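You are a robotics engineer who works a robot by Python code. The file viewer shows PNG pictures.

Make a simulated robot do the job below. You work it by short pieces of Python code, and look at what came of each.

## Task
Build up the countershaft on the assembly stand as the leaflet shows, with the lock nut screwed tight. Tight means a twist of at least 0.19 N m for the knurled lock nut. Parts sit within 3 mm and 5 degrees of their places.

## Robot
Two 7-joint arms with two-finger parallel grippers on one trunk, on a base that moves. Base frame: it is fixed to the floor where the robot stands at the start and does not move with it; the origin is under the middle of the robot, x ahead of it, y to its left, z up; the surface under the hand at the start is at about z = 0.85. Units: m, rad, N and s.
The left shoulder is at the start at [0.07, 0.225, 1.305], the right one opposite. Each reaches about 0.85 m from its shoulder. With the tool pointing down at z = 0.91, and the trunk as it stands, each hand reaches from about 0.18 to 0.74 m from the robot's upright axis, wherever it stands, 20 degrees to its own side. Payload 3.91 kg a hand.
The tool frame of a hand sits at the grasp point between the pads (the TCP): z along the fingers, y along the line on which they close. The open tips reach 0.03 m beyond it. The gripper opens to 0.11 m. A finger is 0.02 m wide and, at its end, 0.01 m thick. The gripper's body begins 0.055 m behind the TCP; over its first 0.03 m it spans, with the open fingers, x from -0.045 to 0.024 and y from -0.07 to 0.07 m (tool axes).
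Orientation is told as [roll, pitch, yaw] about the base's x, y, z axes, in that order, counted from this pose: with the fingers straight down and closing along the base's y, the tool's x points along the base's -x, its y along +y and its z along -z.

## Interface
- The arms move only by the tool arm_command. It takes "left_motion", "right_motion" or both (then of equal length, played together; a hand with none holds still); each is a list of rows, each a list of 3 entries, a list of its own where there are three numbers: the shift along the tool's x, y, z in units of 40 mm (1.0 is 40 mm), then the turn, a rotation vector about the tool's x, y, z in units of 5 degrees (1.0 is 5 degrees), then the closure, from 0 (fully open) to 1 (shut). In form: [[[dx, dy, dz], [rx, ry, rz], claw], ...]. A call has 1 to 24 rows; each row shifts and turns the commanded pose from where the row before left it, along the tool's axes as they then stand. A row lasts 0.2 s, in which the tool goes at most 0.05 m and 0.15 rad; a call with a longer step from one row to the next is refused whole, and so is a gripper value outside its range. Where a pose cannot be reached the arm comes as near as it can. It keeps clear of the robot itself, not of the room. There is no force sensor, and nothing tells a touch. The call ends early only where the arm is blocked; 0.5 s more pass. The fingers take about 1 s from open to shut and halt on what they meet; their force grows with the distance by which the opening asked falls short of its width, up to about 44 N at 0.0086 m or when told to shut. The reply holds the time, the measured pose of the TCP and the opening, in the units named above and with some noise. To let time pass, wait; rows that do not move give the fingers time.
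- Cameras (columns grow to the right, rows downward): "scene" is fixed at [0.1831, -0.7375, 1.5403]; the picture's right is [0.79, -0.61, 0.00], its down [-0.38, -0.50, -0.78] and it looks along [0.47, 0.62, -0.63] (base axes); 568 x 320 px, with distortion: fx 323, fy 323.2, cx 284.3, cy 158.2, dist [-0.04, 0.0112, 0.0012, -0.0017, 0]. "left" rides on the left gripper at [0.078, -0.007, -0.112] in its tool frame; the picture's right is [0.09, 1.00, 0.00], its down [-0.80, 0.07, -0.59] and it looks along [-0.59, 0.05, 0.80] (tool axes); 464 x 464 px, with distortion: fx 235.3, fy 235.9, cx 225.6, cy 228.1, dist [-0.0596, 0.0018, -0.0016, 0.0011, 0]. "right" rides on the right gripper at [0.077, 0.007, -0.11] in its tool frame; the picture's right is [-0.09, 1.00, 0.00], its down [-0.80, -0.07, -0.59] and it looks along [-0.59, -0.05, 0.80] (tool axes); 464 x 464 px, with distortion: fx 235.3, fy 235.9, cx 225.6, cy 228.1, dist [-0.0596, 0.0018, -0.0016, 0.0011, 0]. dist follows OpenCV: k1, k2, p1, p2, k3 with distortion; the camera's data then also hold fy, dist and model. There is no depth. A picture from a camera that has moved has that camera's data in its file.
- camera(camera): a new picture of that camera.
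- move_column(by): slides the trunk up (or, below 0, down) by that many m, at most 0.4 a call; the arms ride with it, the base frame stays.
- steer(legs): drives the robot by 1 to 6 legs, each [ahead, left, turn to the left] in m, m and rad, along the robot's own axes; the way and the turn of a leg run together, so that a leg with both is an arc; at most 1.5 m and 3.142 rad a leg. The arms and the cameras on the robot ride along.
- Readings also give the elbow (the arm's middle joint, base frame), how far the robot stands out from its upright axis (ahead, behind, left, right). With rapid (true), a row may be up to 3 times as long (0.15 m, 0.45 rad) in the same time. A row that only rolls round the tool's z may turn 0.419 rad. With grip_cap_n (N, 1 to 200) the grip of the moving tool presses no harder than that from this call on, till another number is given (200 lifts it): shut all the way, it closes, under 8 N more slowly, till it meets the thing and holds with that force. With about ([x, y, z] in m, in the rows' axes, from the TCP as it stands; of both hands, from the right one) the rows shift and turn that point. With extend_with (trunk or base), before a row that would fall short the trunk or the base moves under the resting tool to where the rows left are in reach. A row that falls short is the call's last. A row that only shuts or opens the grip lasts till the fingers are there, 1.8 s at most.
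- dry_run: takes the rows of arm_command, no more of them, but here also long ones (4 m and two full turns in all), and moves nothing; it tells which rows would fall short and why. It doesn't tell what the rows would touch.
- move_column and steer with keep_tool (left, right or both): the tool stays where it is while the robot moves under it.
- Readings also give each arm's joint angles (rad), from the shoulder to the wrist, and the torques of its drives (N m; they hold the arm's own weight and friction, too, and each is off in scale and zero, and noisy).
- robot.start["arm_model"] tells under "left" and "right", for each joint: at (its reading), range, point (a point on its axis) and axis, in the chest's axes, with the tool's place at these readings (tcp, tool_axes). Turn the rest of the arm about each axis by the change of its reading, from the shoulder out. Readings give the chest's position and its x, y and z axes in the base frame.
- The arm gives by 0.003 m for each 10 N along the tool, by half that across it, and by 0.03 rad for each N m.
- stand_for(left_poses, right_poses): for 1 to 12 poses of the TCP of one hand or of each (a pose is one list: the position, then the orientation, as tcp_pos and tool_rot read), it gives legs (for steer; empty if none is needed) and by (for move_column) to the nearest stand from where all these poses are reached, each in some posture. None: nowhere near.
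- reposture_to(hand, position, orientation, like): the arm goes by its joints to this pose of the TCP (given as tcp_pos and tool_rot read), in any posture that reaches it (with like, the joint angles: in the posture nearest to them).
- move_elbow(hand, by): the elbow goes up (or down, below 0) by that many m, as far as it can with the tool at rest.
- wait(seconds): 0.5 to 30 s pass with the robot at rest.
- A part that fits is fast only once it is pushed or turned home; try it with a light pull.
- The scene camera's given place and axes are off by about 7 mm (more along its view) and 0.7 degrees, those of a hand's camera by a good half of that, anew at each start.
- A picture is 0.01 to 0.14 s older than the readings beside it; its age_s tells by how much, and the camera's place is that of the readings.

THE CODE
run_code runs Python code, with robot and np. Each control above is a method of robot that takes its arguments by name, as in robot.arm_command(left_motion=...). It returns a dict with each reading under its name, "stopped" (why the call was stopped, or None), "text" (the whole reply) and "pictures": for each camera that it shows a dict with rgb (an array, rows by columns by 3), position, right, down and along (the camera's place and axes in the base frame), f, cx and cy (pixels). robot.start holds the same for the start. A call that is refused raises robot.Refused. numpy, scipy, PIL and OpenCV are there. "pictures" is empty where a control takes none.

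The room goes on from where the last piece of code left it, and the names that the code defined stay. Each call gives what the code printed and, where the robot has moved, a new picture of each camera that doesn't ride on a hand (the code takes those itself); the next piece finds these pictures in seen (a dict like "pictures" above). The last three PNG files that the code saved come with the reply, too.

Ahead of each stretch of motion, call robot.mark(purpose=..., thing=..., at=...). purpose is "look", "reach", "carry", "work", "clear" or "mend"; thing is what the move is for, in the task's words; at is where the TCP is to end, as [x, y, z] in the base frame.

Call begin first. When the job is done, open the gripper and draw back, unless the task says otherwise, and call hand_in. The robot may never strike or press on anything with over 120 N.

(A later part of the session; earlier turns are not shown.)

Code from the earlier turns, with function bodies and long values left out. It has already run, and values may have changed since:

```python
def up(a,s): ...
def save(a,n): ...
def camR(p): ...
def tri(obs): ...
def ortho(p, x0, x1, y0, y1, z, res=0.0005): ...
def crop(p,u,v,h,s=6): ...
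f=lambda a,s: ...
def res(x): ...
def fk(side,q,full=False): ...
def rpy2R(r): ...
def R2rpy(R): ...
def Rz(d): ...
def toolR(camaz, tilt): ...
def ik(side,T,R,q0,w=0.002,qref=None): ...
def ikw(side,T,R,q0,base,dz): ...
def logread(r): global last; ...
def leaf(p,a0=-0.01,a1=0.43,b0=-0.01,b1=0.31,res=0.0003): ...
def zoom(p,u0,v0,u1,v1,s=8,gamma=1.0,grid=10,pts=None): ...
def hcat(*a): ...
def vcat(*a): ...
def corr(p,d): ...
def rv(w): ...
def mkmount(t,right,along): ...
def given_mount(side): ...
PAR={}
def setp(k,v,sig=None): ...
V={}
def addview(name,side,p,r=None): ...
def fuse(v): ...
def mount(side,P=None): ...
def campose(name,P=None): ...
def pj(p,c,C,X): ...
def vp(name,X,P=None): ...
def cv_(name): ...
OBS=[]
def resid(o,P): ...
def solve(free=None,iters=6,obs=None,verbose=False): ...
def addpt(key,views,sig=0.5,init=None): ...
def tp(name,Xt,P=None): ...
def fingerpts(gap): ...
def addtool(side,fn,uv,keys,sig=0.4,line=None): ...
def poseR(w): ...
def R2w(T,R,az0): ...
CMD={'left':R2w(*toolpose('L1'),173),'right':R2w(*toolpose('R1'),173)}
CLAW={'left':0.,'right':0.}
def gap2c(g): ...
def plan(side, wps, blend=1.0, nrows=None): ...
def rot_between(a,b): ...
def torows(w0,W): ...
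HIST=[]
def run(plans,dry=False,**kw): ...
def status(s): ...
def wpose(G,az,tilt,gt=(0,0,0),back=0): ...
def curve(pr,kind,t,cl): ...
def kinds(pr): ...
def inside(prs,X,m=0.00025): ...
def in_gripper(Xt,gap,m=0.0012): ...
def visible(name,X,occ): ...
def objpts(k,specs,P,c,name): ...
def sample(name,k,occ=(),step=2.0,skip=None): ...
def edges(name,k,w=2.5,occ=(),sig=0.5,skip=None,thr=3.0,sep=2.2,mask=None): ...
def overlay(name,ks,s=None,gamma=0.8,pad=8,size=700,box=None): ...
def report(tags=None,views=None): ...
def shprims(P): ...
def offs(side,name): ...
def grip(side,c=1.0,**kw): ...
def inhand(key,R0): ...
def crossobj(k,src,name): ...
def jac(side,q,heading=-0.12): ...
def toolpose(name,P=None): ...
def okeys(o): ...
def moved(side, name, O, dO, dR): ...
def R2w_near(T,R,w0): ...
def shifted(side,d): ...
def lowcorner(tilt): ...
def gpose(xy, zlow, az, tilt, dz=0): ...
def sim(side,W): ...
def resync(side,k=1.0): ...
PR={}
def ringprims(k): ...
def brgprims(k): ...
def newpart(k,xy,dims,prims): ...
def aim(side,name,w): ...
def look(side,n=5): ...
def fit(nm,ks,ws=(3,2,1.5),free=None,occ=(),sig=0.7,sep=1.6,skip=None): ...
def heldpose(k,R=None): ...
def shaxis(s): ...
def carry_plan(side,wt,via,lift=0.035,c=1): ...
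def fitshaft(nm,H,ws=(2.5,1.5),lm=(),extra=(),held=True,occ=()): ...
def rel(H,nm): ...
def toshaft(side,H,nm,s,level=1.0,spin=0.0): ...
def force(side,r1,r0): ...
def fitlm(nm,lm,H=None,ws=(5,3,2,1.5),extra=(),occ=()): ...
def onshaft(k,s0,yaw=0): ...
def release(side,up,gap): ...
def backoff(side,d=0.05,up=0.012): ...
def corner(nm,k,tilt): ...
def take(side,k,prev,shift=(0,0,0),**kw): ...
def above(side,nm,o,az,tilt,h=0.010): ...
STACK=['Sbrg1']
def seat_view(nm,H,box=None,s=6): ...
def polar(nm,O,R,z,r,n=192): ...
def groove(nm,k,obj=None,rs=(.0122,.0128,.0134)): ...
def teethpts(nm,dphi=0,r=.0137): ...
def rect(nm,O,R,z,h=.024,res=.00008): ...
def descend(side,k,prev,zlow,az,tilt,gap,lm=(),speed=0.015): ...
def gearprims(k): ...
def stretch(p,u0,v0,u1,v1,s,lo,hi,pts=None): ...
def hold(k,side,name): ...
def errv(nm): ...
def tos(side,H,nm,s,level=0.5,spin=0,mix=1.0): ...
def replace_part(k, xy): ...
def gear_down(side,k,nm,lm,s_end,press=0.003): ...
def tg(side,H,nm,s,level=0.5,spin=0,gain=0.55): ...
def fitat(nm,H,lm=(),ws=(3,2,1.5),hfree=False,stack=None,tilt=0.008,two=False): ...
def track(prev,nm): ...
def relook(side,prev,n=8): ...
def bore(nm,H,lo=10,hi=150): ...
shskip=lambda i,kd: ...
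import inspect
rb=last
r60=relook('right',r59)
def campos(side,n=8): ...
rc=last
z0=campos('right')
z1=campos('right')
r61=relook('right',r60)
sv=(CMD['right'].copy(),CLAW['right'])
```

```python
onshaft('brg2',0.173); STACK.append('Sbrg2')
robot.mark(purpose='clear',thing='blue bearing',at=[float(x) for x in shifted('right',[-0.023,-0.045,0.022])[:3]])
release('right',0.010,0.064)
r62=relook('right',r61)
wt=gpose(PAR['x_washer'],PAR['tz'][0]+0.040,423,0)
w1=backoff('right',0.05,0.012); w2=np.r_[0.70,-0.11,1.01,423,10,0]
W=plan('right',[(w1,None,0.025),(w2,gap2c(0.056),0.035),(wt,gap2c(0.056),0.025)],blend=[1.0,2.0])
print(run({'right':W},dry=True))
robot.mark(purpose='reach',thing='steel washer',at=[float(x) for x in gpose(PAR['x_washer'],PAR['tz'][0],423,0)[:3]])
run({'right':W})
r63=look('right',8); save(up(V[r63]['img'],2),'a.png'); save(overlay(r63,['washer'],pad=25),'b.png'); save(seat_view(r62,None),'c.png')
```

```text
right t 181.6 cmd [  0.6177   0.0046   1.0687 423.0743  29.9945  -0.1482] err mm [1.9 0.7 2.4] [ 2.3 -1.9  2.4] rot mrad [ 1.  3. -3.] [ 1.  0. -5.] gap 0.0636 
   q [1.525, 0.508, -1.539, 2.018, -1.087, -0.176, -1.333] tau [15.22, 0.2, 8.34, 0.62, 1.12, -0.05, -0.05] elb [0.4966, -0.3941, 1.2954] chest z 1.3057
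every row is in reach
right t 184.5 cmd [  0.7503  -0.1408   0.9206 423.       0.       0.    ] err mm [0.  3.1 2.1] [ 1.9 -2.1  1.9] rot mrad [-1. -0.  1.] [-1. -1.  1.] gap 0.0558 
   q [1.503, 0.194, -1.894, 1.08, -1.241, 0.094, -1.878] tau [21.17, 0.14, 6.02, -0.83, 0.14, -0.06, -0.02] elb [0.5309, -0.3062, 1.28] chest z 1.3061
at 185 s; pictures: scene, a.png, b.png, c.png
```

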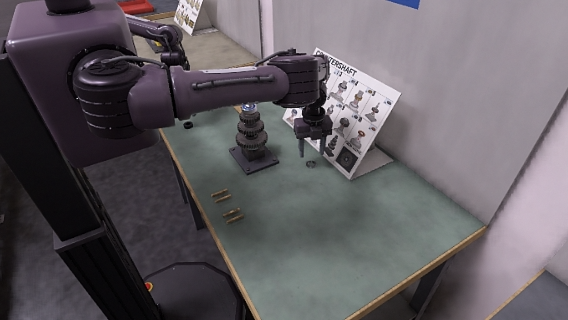

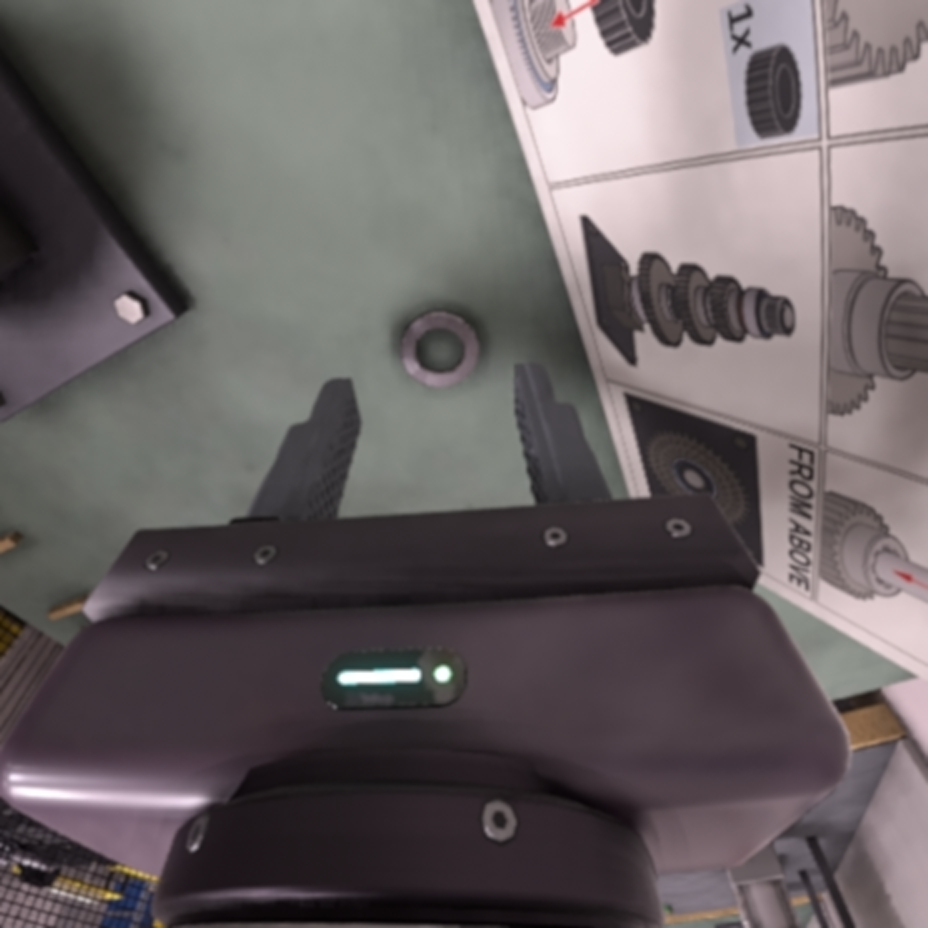

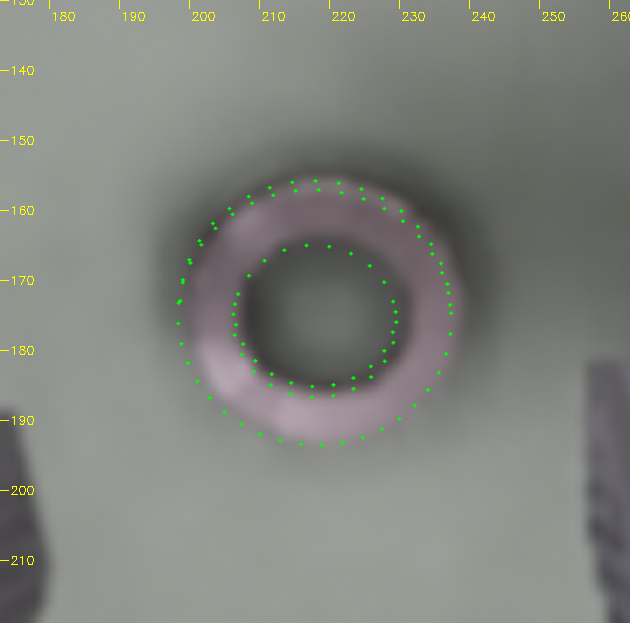

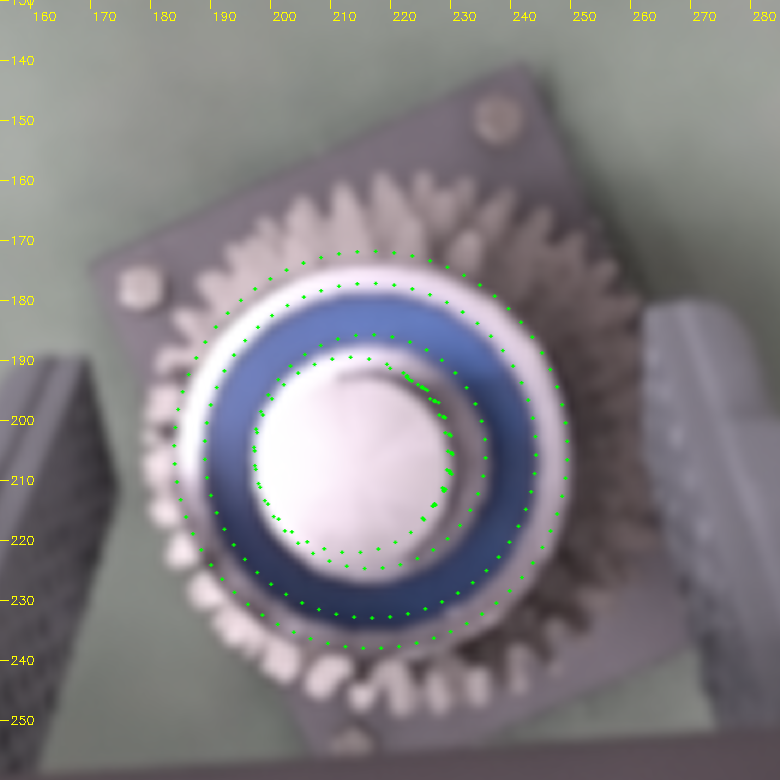

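```python
fit(r63,['washer','stand'],ws=(4,2.5,1.5),free=['v_'+r63,'x_washer']); corner(r63,'washer',0); print(PAR['x_washer'],np.round(errv(r63)*1e3,1))
save(np.rot90(up(V[r63]['img'][95:195,280:410],7)),'a.png'); save(np.rot90(up(V[r63]['img'][0:80,235:420],5)),'b.png'); save(overlay(r63,['washer','stand'],box=(0,100,260,230),s=4),'c.png')
for r in HIST[-22:]: print(r['time_s'],r['left_tcp_pos'],r['left_finger_gap'],r['right_tcp_pos'],r['right_finger_gap'])
print(PAR['h_copper'])
```

```text
R63 washer 46 mad 0.28 out 0.04;  R63 stand 12 mad 0.15 out 0.08;
corner mm [-0.2  0.9 43.5]
[ 0.7504 -0.1408] [-0.2  1.   3.5]
147.4 [0.6085, 0.151, 0.9227] 0.0595 [0.6188, 0.0078, 1.0522] 0.041
148.0 [0.6098, 0.1514, 0.9221] 0.0595 [0.6207, 0.0074, 1.0506] 0.0599
150.2 [0.6123, 0.1515, 0.885] 0.0563 [0.6008, -0.0933, 1.0558] 0.066
153.6 [0.6117, 0.1518, 0.881] 0.0524 [0.7246, -0.4389, 0.9307] 0.0698
154.9 [0.6114, 0.1519, 0.8815] 0.0385 [0.7247, -0.4393, 0.9306] 0.0698
158.4 [0.6213, 0.0099, 1.1067] 0.0385 [0.7248, -0.4393, 0.9305] 0.0698
159.4 [0.6244, 0.0133, 1.1004] 0.0385 [0.7238, -0.4394, 0.9302] 0.0698
160.7 [0.6247, 0.013, 1.0966] 0.0385 [0.7238, -0.4392, 0.9301] 0.0698
161.7 [0.6237, 0.013, 1.0863] 0.0385 [0.7238, -0.4393, 0.9303] 0.0698
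163.3 [0.624, 0.0124, 1.0617] 0.0385 [0.7233, -0.4373, 0.9303] 0.0698
164.2 [0.6243, 0.0133, 1.0619] 0.0563 [0.7248, -0.4392, 0.9288] 0.0698
169.1 [0.5325, 0.3368, 0.9333] 0.0574 [0.722, -0.4426, 0.8847] 0.0664
170.7 [0.5312, 0.3367, 0.9342] 0.0574 [0.7226, -0.443, 0.8854] 0.0459
174.6 [0.5314, 0.3365, 0.9344] 0.0574 [0.62, 0.005, 1.1103] 0.0459
176.0 [0.5315, 0.3372, 0.9339] 0.0574 [0.6204, 0.0064, 1.1055] 0.0459
176.4 [0.5312, 0.3365, 0.934] 0.0574 [0.619, 0.0059, 1.1033] 0.0459
177.4 [0.5313, 0.3366, 0.934] 0.0574 [0.6197, 0.0058, 1.0982] 0.0459
178.7 [0.5313, 0.3364, 0.9341] 0.0574 [0.6196, 0.0064, 1.0787] 0.0459
179.7 [0.5307, 0.3363, 0.9344] 0.0574 [0.6184, 0.0066, 1.0705] 0.0459
180.7 [0.5311, 0.3363, 0.9338] 0.0574 [0.6185, 0.0071, 1.0703] 0.0459
181.6 [0.5328, 0.3375, 0.9327] 0.0574 [0.6196, 0.0053, 1.0711] 0.0636
184.5 [0.5317, 0.3357, 0.9335] 0.0574 [0.7503, -0.1377, 0.9227] 0.0558
[-0.001  -0.      0.031  -0.      0.0008 -0.    ]
at 185 s; pictures: a.png, b.png, c.png
```

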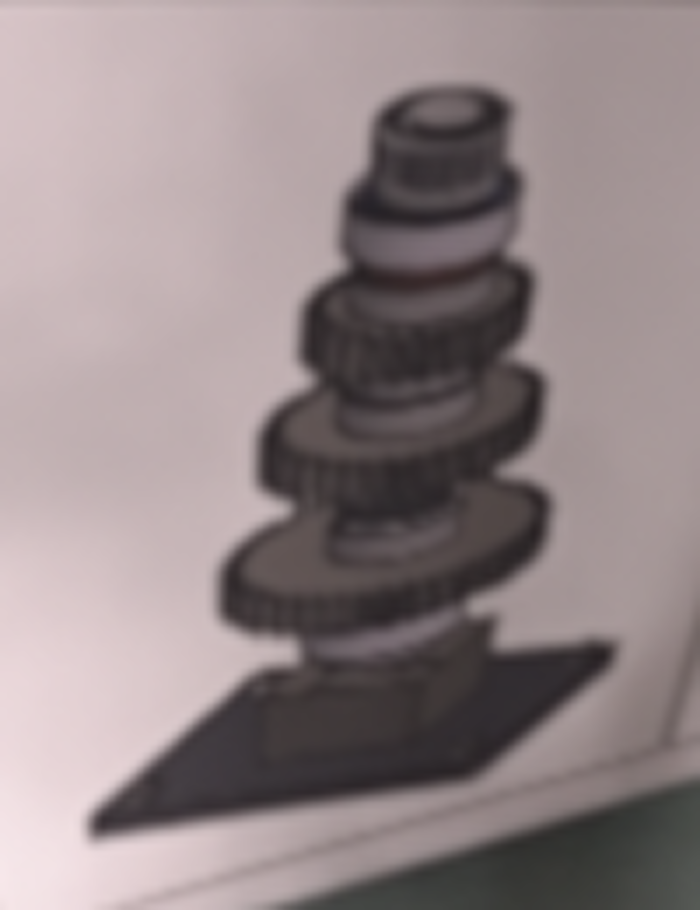

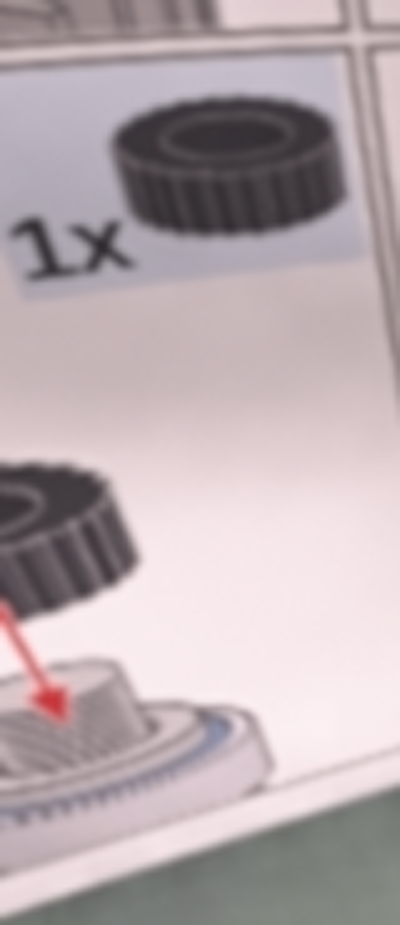

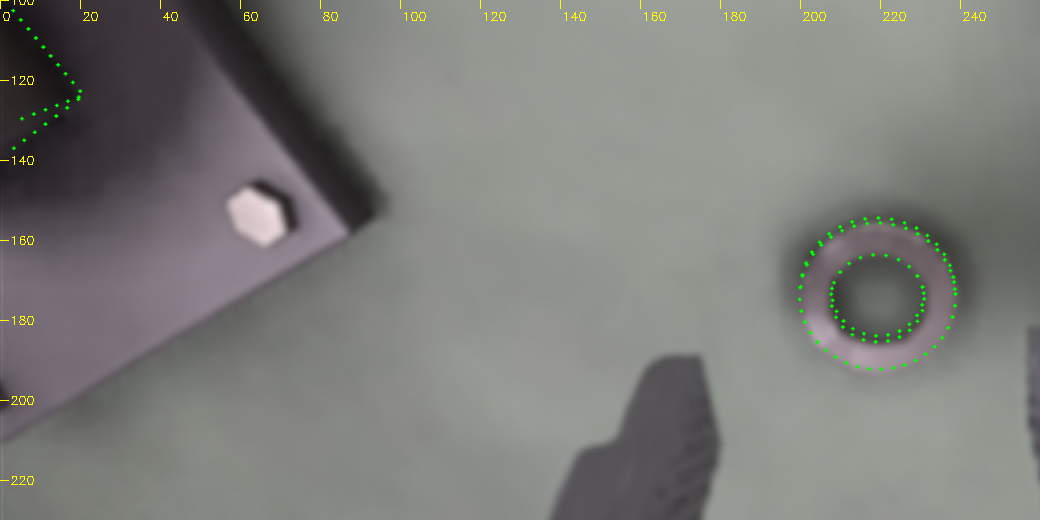

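```python
r64,d=descend('right','washer',r63,PAR['tz'][0]+0.0035,423,0,0.050)
print(np.round(errv(r64)*1e3,1)); rd=last
save(overlay(r64,['washer'],box=(150,150,290,260),s=6),'b.png')
```

```text
right t 185.7 cmd [  0.7506  -0.1418   0.8807 422.8248   0.0763   0.1617] err mm [-0.3  1.8  0.9] [-0.4 -1.8  1.1] rot mrad [-3. -1. -3.] [ 0. -2. -1.] gap 0.051 
   q [1.429, 0.161, -1.93, 0.997, -1.173, 0.084, -1.908] tau [20.72, 0.16, 5.48, -0.42, 0.16, -0.07, -0.07] elb [0.5299, -0.2961, 1.2577] chest z 1.3061
  R64 washer 97 mad 0.32 out 0.18;
corner mm [-0.  -0.3  1.9]
[-0.3  0.7  1.9]
at 186 s; pictures: scene, b.png
```

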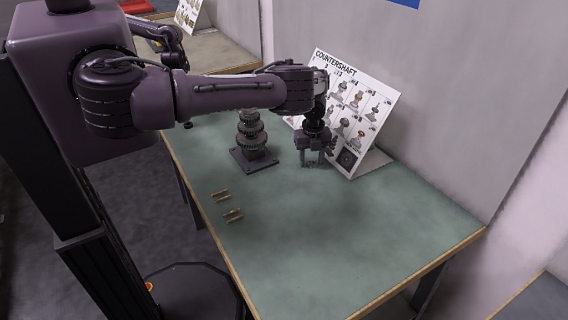

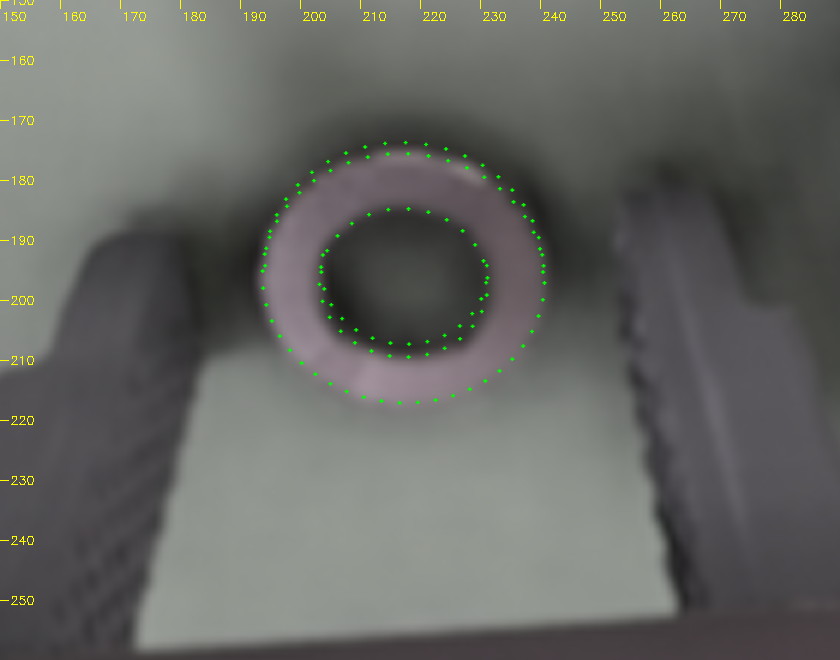

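```python
r65,o=take('right','washer',r64,shift=(0,0,-0.002)); force('right',last,rd)
save(overlay(r65,['Hwasher'],box=(150,150,290,260),s=6),'b.png')
```

```text
right t 186.7 cmd [  0.7506  -0.1418   0.8787 422.8248   0.0763   0.1617] err mm [0.9 2.4 1.1] [ 3.  -2.1  2. ] rot mrad [-5. -1. -3.] [-3. -2. -4.] gap 0.0325 
   q [1.426, 0.152, -1.932, 0.981, -1.171, 0.087, -1.911] tau [19.83, -0.43, 5.02, -0.25, 0.04, 0.11, -0.04] elb [0.5337, -0.2918, 1.2589] chest z 1.3062
  R65 Hwasher 84 mad 0.48 out 0.21;
in hand [-0.0002 -0.0002  0.0307] axis [0.0003 0.0002 1.    ]
force on hand (N) [ 0.5 -0.6  1.5]
at 187 s; pictures: scene, b.png
```

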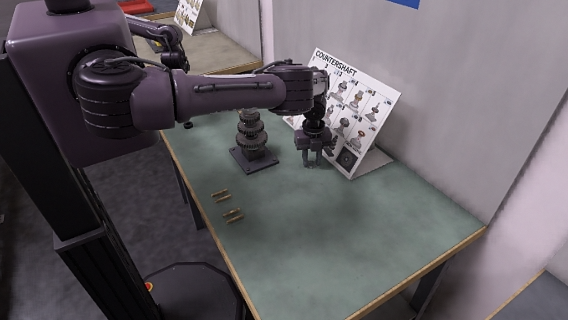

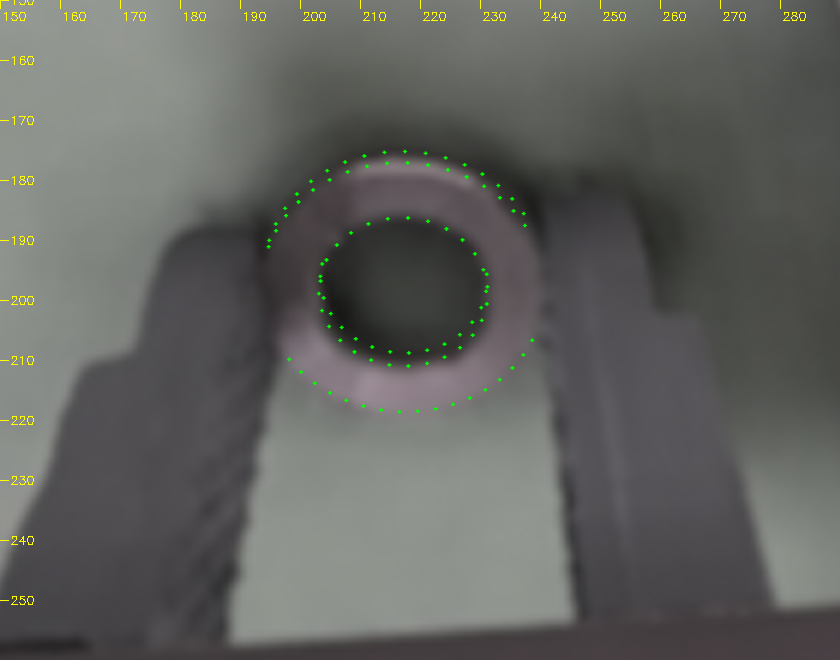

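```python
wt=above('right',r65,o,423,0,h=0.009); print(np.round(wt,4))
W=plan('right',[(shifted('right',[-0.002,0.002,0.04]),1,0.025),(np.r_[0.70,-0.095,1.09,423,0,0],1,0.04),(wt+np.r_[0.012,-0.018,0.018,0,0,0],1,0.03),(wt,1,0.015)],blend=[1,2,0.8])
print(np.round(W[:,:3],3)); print(np.round(sim('right',W)[::2],2)); t=run({'right':W},dry=True); print(t)
if 'every row' in t:
    robot.mark(purpose='carry',thing='steel washer',at=[float(x) for x in wt[:3]-[0,0,0.03]])
    run({'right':W})
    r66=look('right',8); save(up(V[r66]['img'],2),'a.png'); save(seat_view(r66,'Hwasher',box=(150,90,290,230)),'b.png')
```

```text
[  0.6199   0.0124   1.1072 423.       0.       0.    ]
[[ 0.75  -0.141  0.891]
 [ 0.747 -0.139  0.917]
 [ 0.74  -0.132  0.95 ]
 [ 0.729 -0.122  0.986]
 [ 0.719 -0.113  1.022]
 [ 0.707 -0.101  1.055]
 [ 0.693 -0.084  1.082]
 [ 0.677 -0.064  1.1  ]
 [ 0.66  -0.043  1.111]
 [ 0.643 -0.021  1.119]
 [ 0.63  -0.003  1.12 ]
 [ 0.623  0.008  1.112]
 [ 0.62   0.012  1.107]]
[[ 1.47  0.15 -2.    1.01 -1.14  0.15 -1.87  0.    0.53 -0.29  1.27]
 [ 1.66  0.18 -2.07  1.21 -1.14  0.25 -1.72  0.    0.53 -0.3   1.32]
 [ 1.88  0.18 -2.12  1.41 -1.13  0.38 -1.56  0.    0.52 -0.3   1.39]
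 [ 2.06  0.15 -2.12  1.55 -1.12  0.5  -1.42  0.    0.51 -0.29  1.44]
 [ 2.16  0.09 -2.07  1.63 -1.09  0.56 -1.26  0.    0.49 -0.27  1.46]
 [ 2.2   0.02 -2.02  1.68 -1.07  0.58 -1.13  0.    0.49 -0.25  1.48]
 [ 2.17 -0.02 -2.    1.68 -1.06  0.55 -1.08  0.    0.49 -0.24  1.47]]
every row is in reach
right t 189.8 cmd [  0.6199   0.0124   1.1072 423.       0.       0.    ] err mm [-0.6  2.8  0. ] [ 0.4 -1.1  1.4] rot mrad [-3.  1. -6.] [-1.  2. -4.] gap 0.0325 
   q [2.073, 0.017, -1.883, 1.662, -1.223, 0.475, -1.14] tau [15.36, 3.45, 6.18, -3.97, 0.01, 0.1, -0.08] elb [0.5081, -0.2495, 1.4448] chest z 1.3036
at 190 s; pictures: scene, a.png, b.png
```

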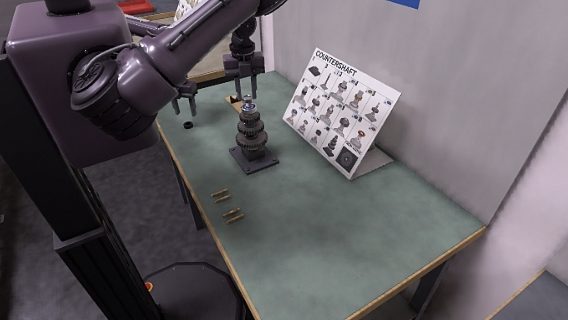

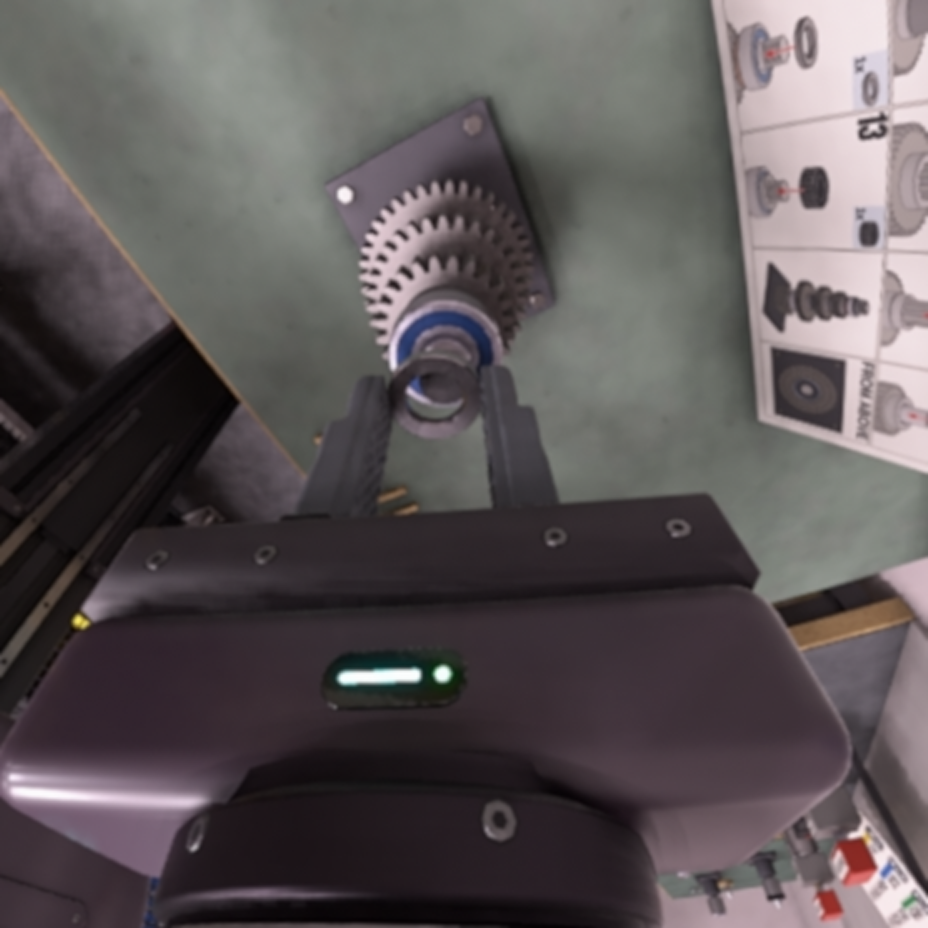

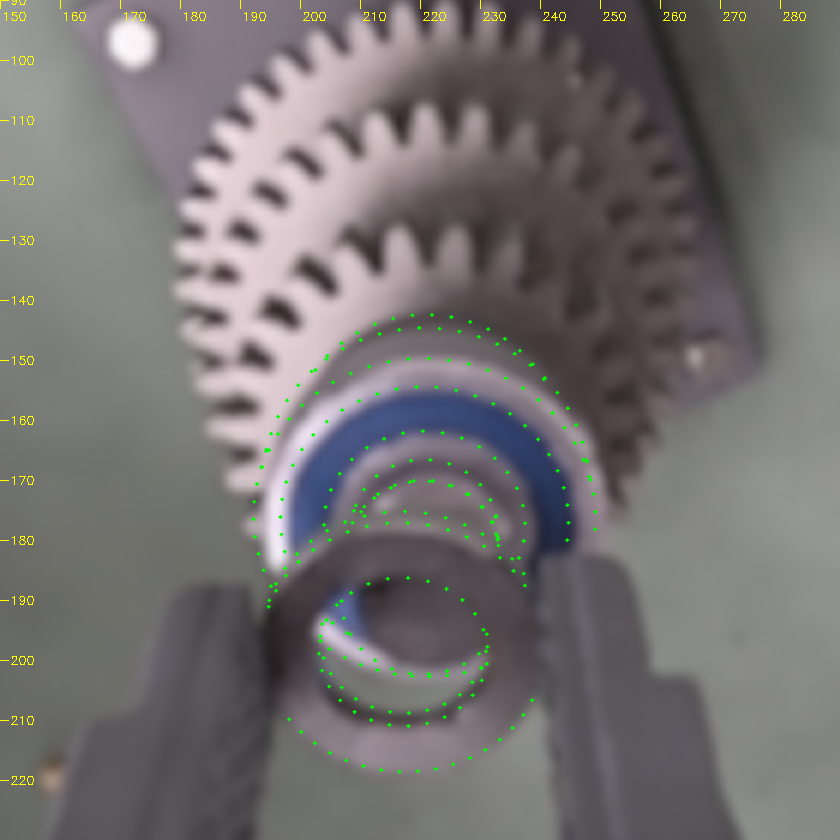

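```python
for k in ['pA','pB','pC','pD','lbr']: print(k,np.round(vp(r66,PAR[k][None])[0]*2+.5,1))
for k,uv in dict(pB=(326,186),pC=(486,98),lbr=(759,421)).items(): addpt(k,{r66:f(uv,2)},0.8)
solve(free=['v_'+r66],iters=4,obs=[o for o in OBS if o['view']==r66])
O,R,s,d=fitat(r66,'Hwasher',lm=[],ws=(3,2,1.5),tilt=0.004,stack=['Sbrg2'],hfree=True); print(PAR['h_washer'],PAR['s_brg2'],np.round(errv(r66)*1e3,1))
ra=last
save(seat_view(r66,'Hwasher',box=(175,135,265,225),s=10),'b.png'); save(stretch(V[r66]['p'],175,135,265,225,10,20,170),'c.png')
```

```text
pA [419.8 363.8]
pB [321.5 185.8]
pC [480.   96.3]
pD [553.6 305.2]
lbr [756.1 420.9]
  R66 Hwasher 93 mad 0.40 out 0.16;  R66 shS 29 mad 0.46 out 0.00;  R66 Sbrg2 164 mad 0.36 out 0.10;
Hwasher R66 height on shaft 216.3 off mm [-3.59  0.89] axis [-0.    -0.001] shaft axis [-0.002  0.003]
[-0.0007 -0.0004  0.0312 -0.0002  0.0004  0.    ] [0.173 0.    0.   ] [-1.2  1.9  2. ]
at 190 s; pictures: b.png, c.png
```

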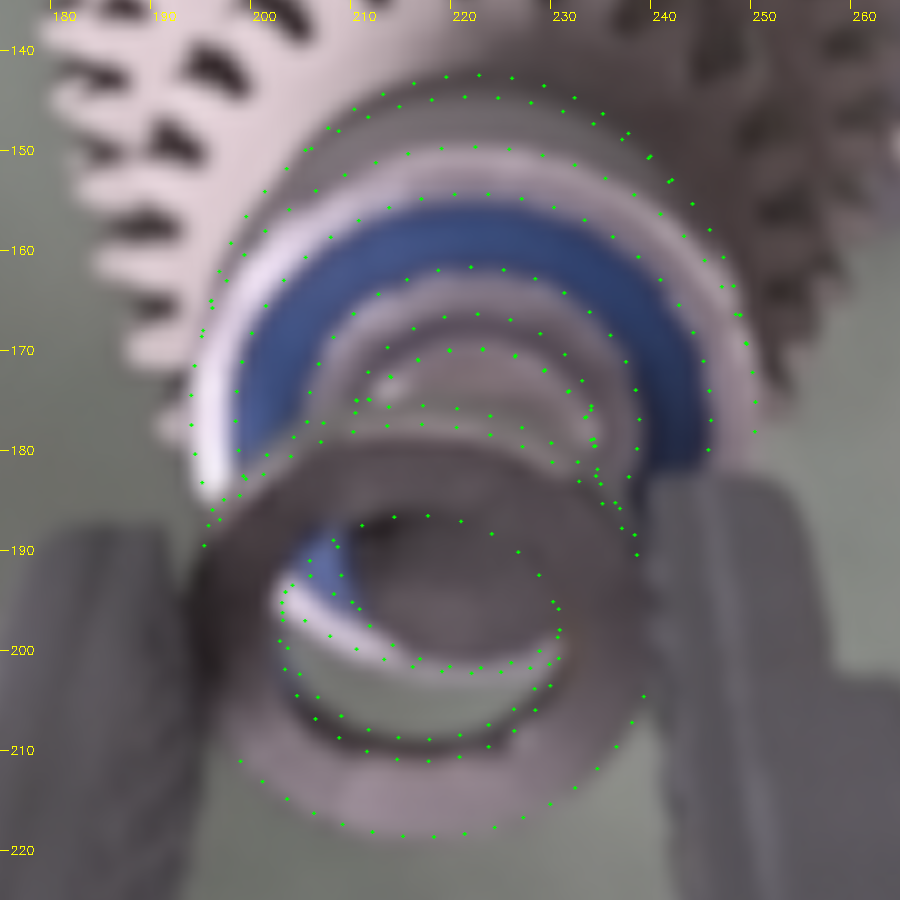

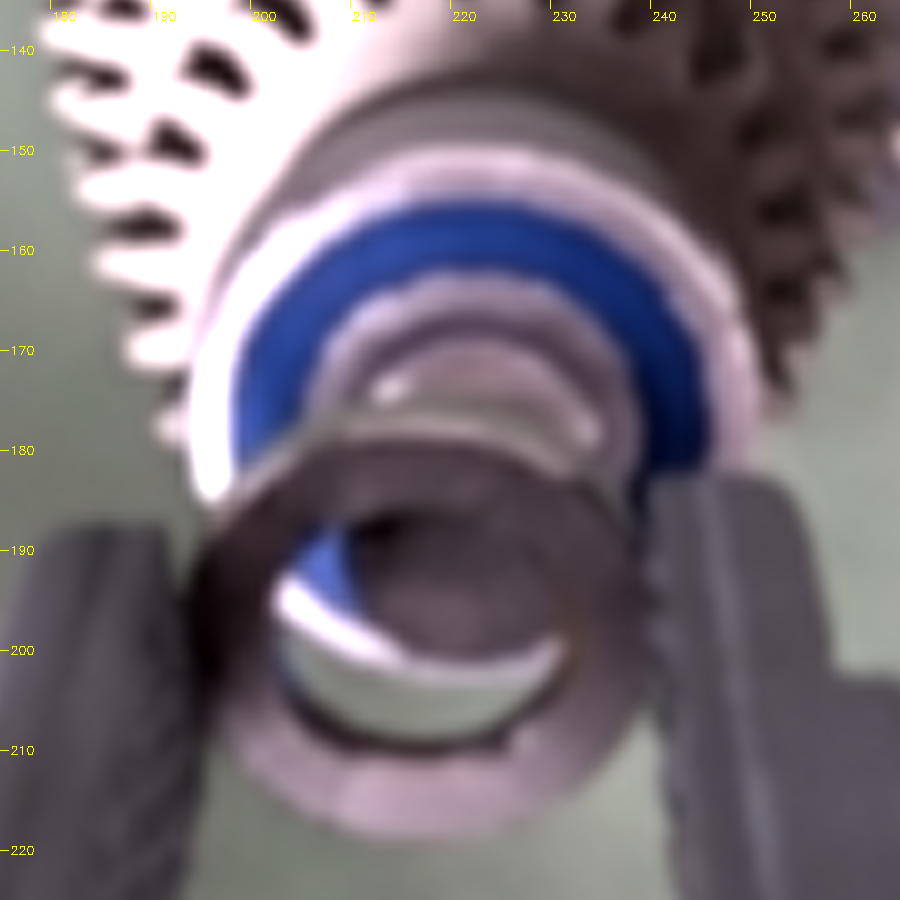

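```python
w=tg('right','Hwasher',r66,0.2100,level=0.5,gain=0.8); print(np.round(w-CMD['right'],4))
run({'right':plan('right',[(w,1,0.006)])})
r67=relook('right',r66); O,R,s,d=fitat(r67,'Hwasher',lm=[],tilt=0.004,stack=['Sbrg2']); force('right',last,ra); print(np.round(errv(r67)*1e3,1))
save(seat_view(r67,'Hwasher',box=(175,140,265,230),s=10),'b.png'); save(stretch(V[r67]['p'],175,140,265,230,10,20,170),'c.png')
```

```text
[ 0.0029 -0.0007 -0.0063 -0.0002 -0.0777 -0.1047]
right t 190.6 cmd [  0.6227   0.0117   1.1009 422.9998  -0.0777  -0.1047] err mm [-0.   3.4  1.2] [ 1.9 -1.4  1. ] rot mrad [ 0.  4. -6.] [ 1.  3. -6.] gap 0.0325 
   q [2.061, 0.014, -1.895, 1.649, -1.216, 0.466, -1.148] tau [16.05, 3.64, 6.28, -3.73, 0.13, -0.08, -0.02] elb [0.5119, -0.2489, 1.4373] chest z 1.3036
  R67 Hwasher 86 mad 0.51 out 0.22;  R67 shS 27 mad 0.38 out 0.15;  R67 Sbrg2 149 mad 0.35 out 0.04;  R67 stand 1 mad 0.81 out 0.00;
Hwasher R67 height on shaft 207.4 off mm [-0.28 -0.28] axis [0.001 0.   ] shaft axis [-0.002  0.002]
force on hand (N) [ 0.4  0.5 -1.5]
[-0.6  1.5  0. ]
at 191 s; pictures: scene, b.png, c.png
```

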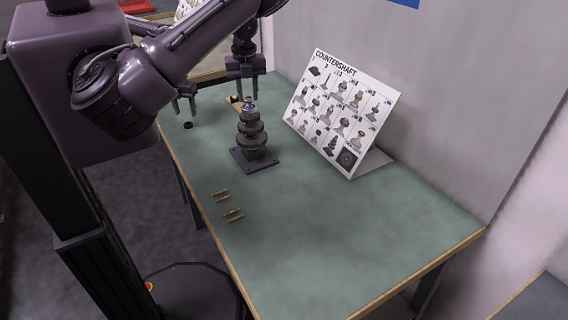

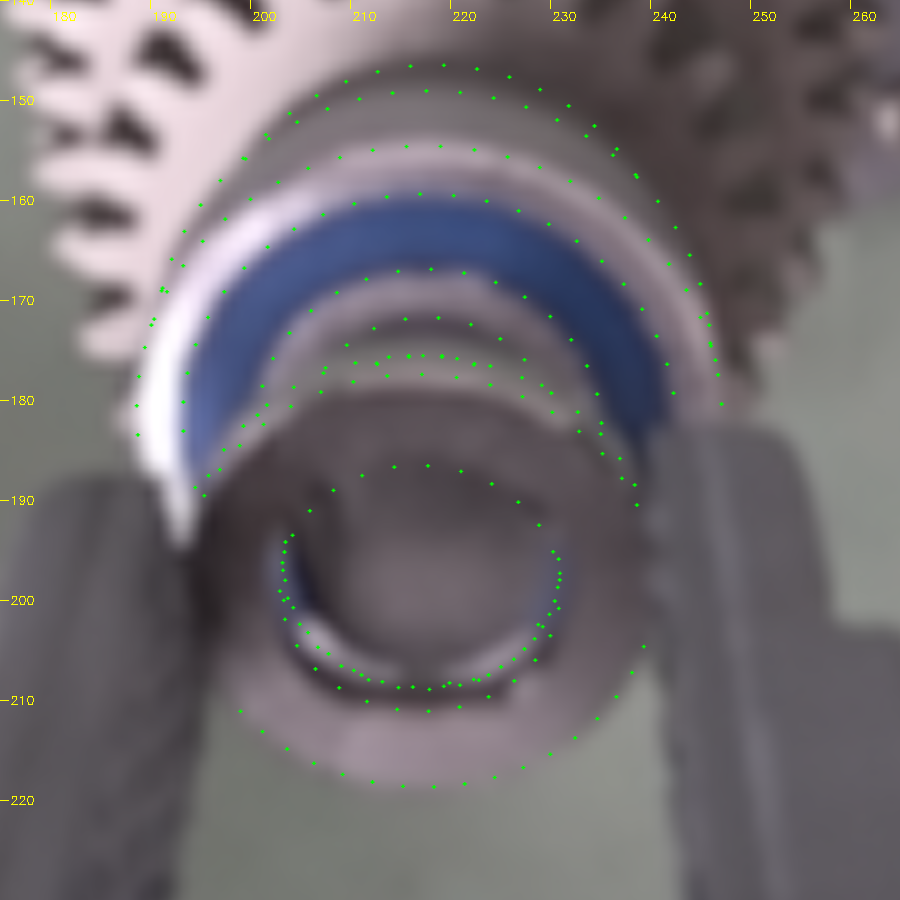

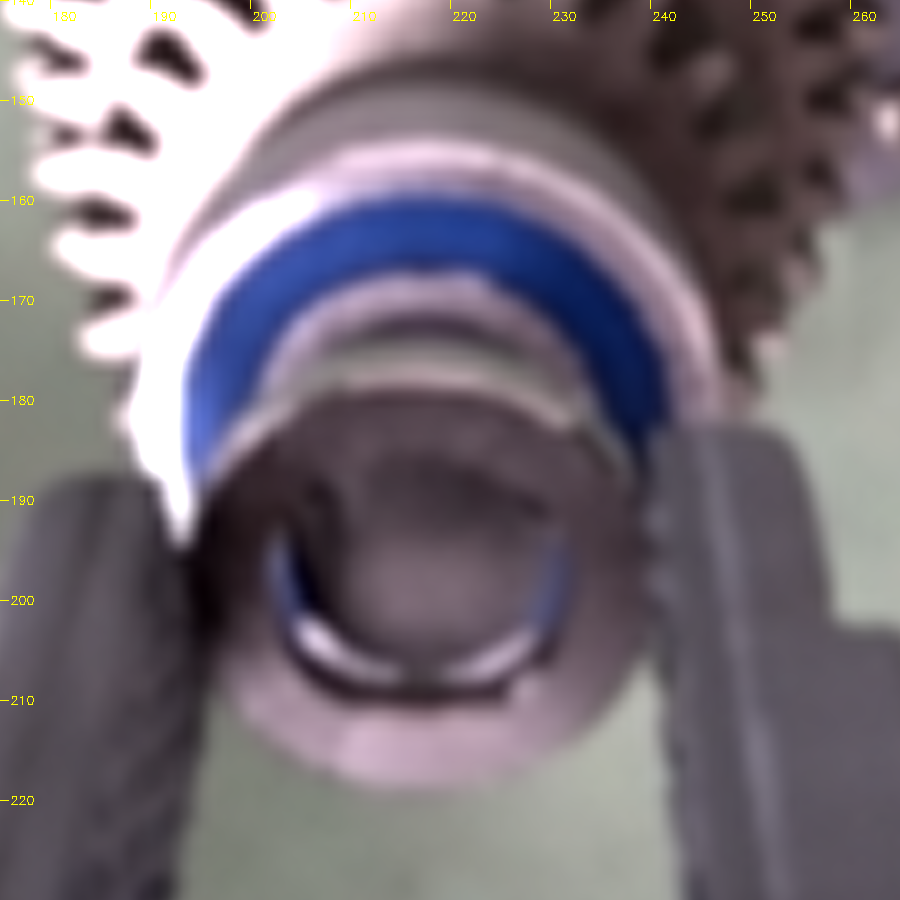

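```python
rb=last
run({'right':plan('right',[(shifted('right',[0.0001,0.0002,-0.006]),1,0.003)])})
r68=relook('right',r67); O,R,s,d=fitat(r68,'Hwasher',lm=[],tilt=0.004,stack=['Sbrg2']); force('right',last,rb); print(np.round(errv(r68)*1e3,1))
save(seat_view(r68,'Hwasher',box=(175,140,265,230),s=10),'b.png'); save(stretch(V[r68]['p'],175,140,265,230,10,20,170),'c.png')
```

```text
right t 191.9 cmd [  0.6228   0.0119   1.0949 422.9998  -0.0777  -0.1047] err mm [0.7 1.4 1. ] [ 3.9 -1.6  1.7] rot mrad [-1.  5. -6.] [-1.  6. -6.] gap 0.0325 
   q [2.053, 0.009, -1.904, 1.642, -1.21, 0.459, -1.15] tau [16.02, 4.16, 6.43, -3.99, 0.39, -0.41, -0.04] elb [0.5125, -0.2482, 1.4373] chest z 1.3036
  R68 Hwasher 60 mad 0.50 out 0.22;  R68 shS 41 mad 0.24 out 0.02;  R68 Sbrg2 126 mad 0.26 out 0.05;
Hwasher R68 height on shaft 201.3 off mm [-0.15 -0.89] axis [0.004 0.001] shaft axis [-0.003  0.005]
force on hand (N) [-1.2 -0.4  0.2]
[-0.4  1.3  0. ]
at 192 s; pictures: scene, b.png, c.png
```

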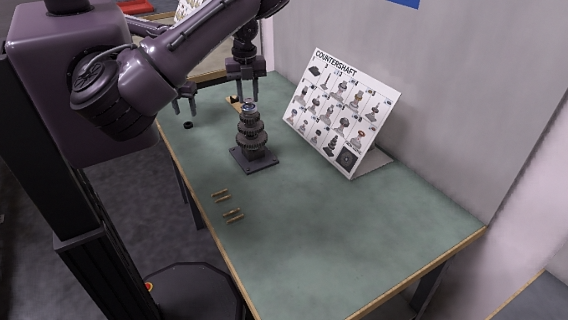

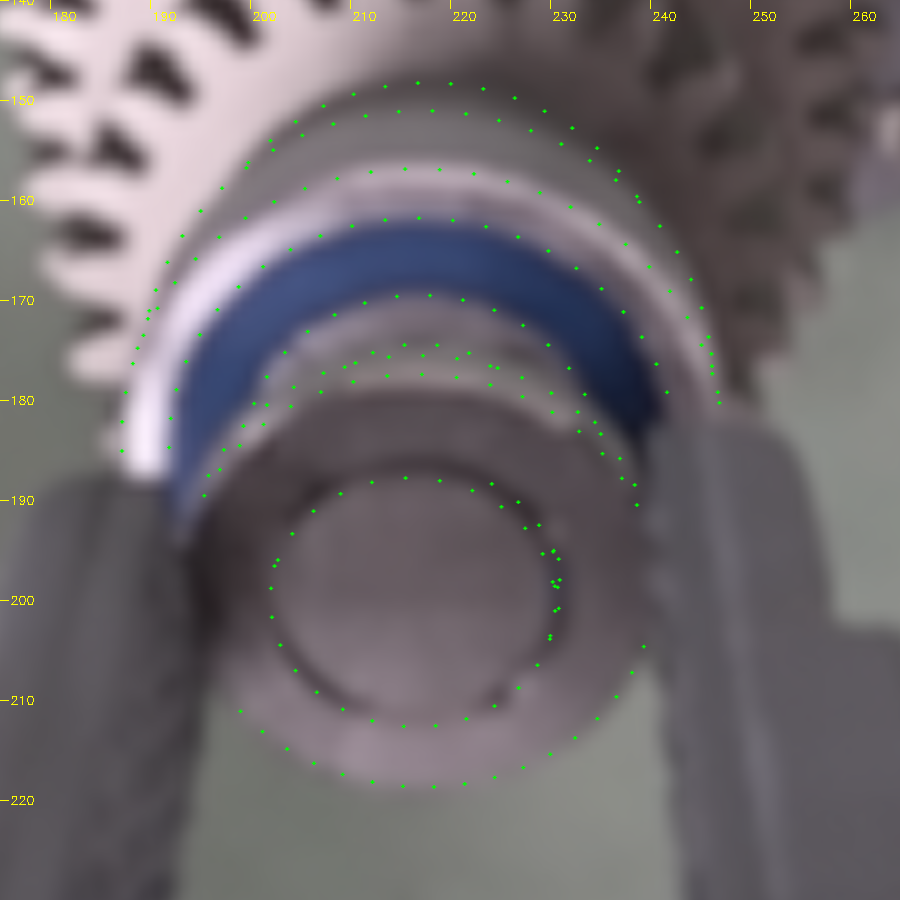

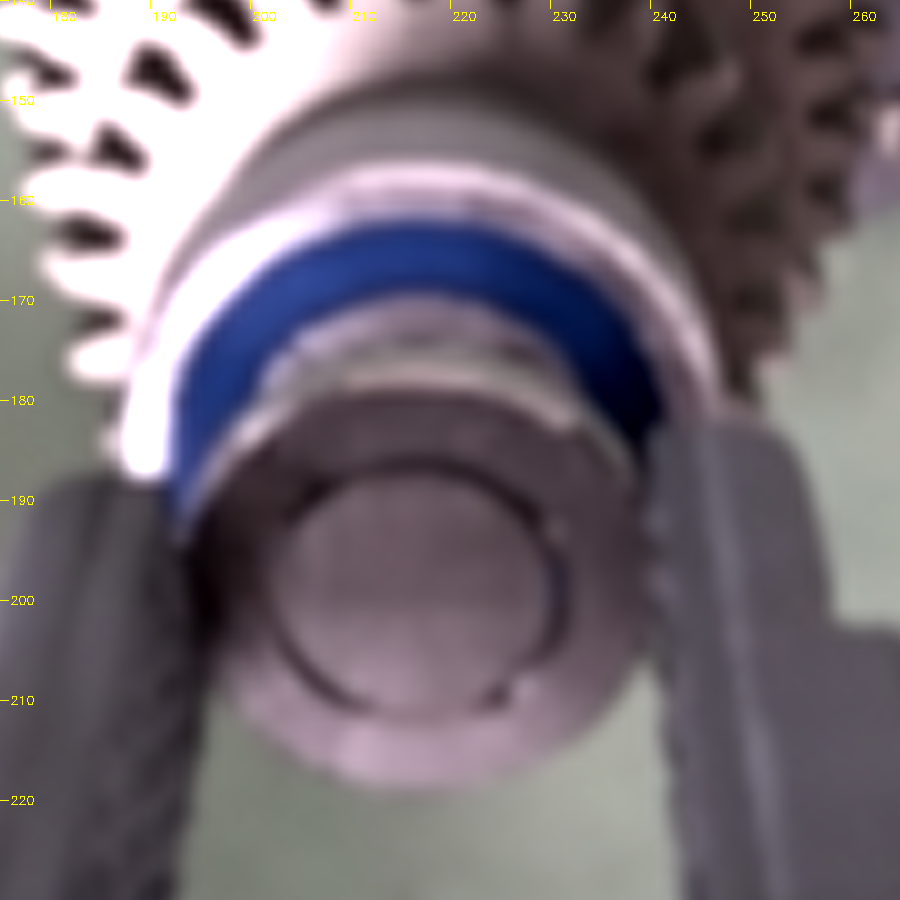

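```python
rb=last
run({'right':plan('right',[(shifted('right',[0.0,0.0002,-0.016]),1,0.005)])})
r69=relook('right',r68); O,R,s,d=fitat(r69,'Hwasher',lm=[],tilt=0.004,stack=['Sbrg2']); force('right',last,rb); print(np.round(errv(r69)*1e3,1))
save(seat_view(r69,'Hwasher',box=(175,145,265,235),s=10),'b.png'); save(stretch(V[r69]['p'],175,145,265,235,10,20,170),'c.png')
```

```text
right t 193.1 cmd [  0.6228   0.0121   1.0789 422.9998  -0.0777  -0.1047] err mm [0.7 1.2 1.2] [ 2.3 -1.7  1.2] rot mrad [-1.  7. -5.] [ 0.  4. -5.] gap 0.0325 
   q [2.021, 0.007, -1.923, 1.646, -1.19, 0.426, -1.145] tau [16.02, 3.93, 5.45, -3.57, 0.18, -0.41, 0.0] elb [0.5148, -0.2479, 1.4283] chest z 1.3033
  R69 Hwasher 51 mad 0.82 out 0.29;  R69 shS 50 mad 0.68 out 0.14;  R69 Sbrg2 108 mad 0.28 out 0.06;  R69 stand 2 mad 0.73 out 0.50;
Hwasher R69 height on shaft 187.4 off mm [-0.08 -0.62] axis [0.005 0.   ] shaft axis [-0.005  0.004]
force on hand (N) [0.4 1.3 1. ]
[-0.7  1.1  1.7]
at 193 s; pictures: scene, b.png, c.png
```

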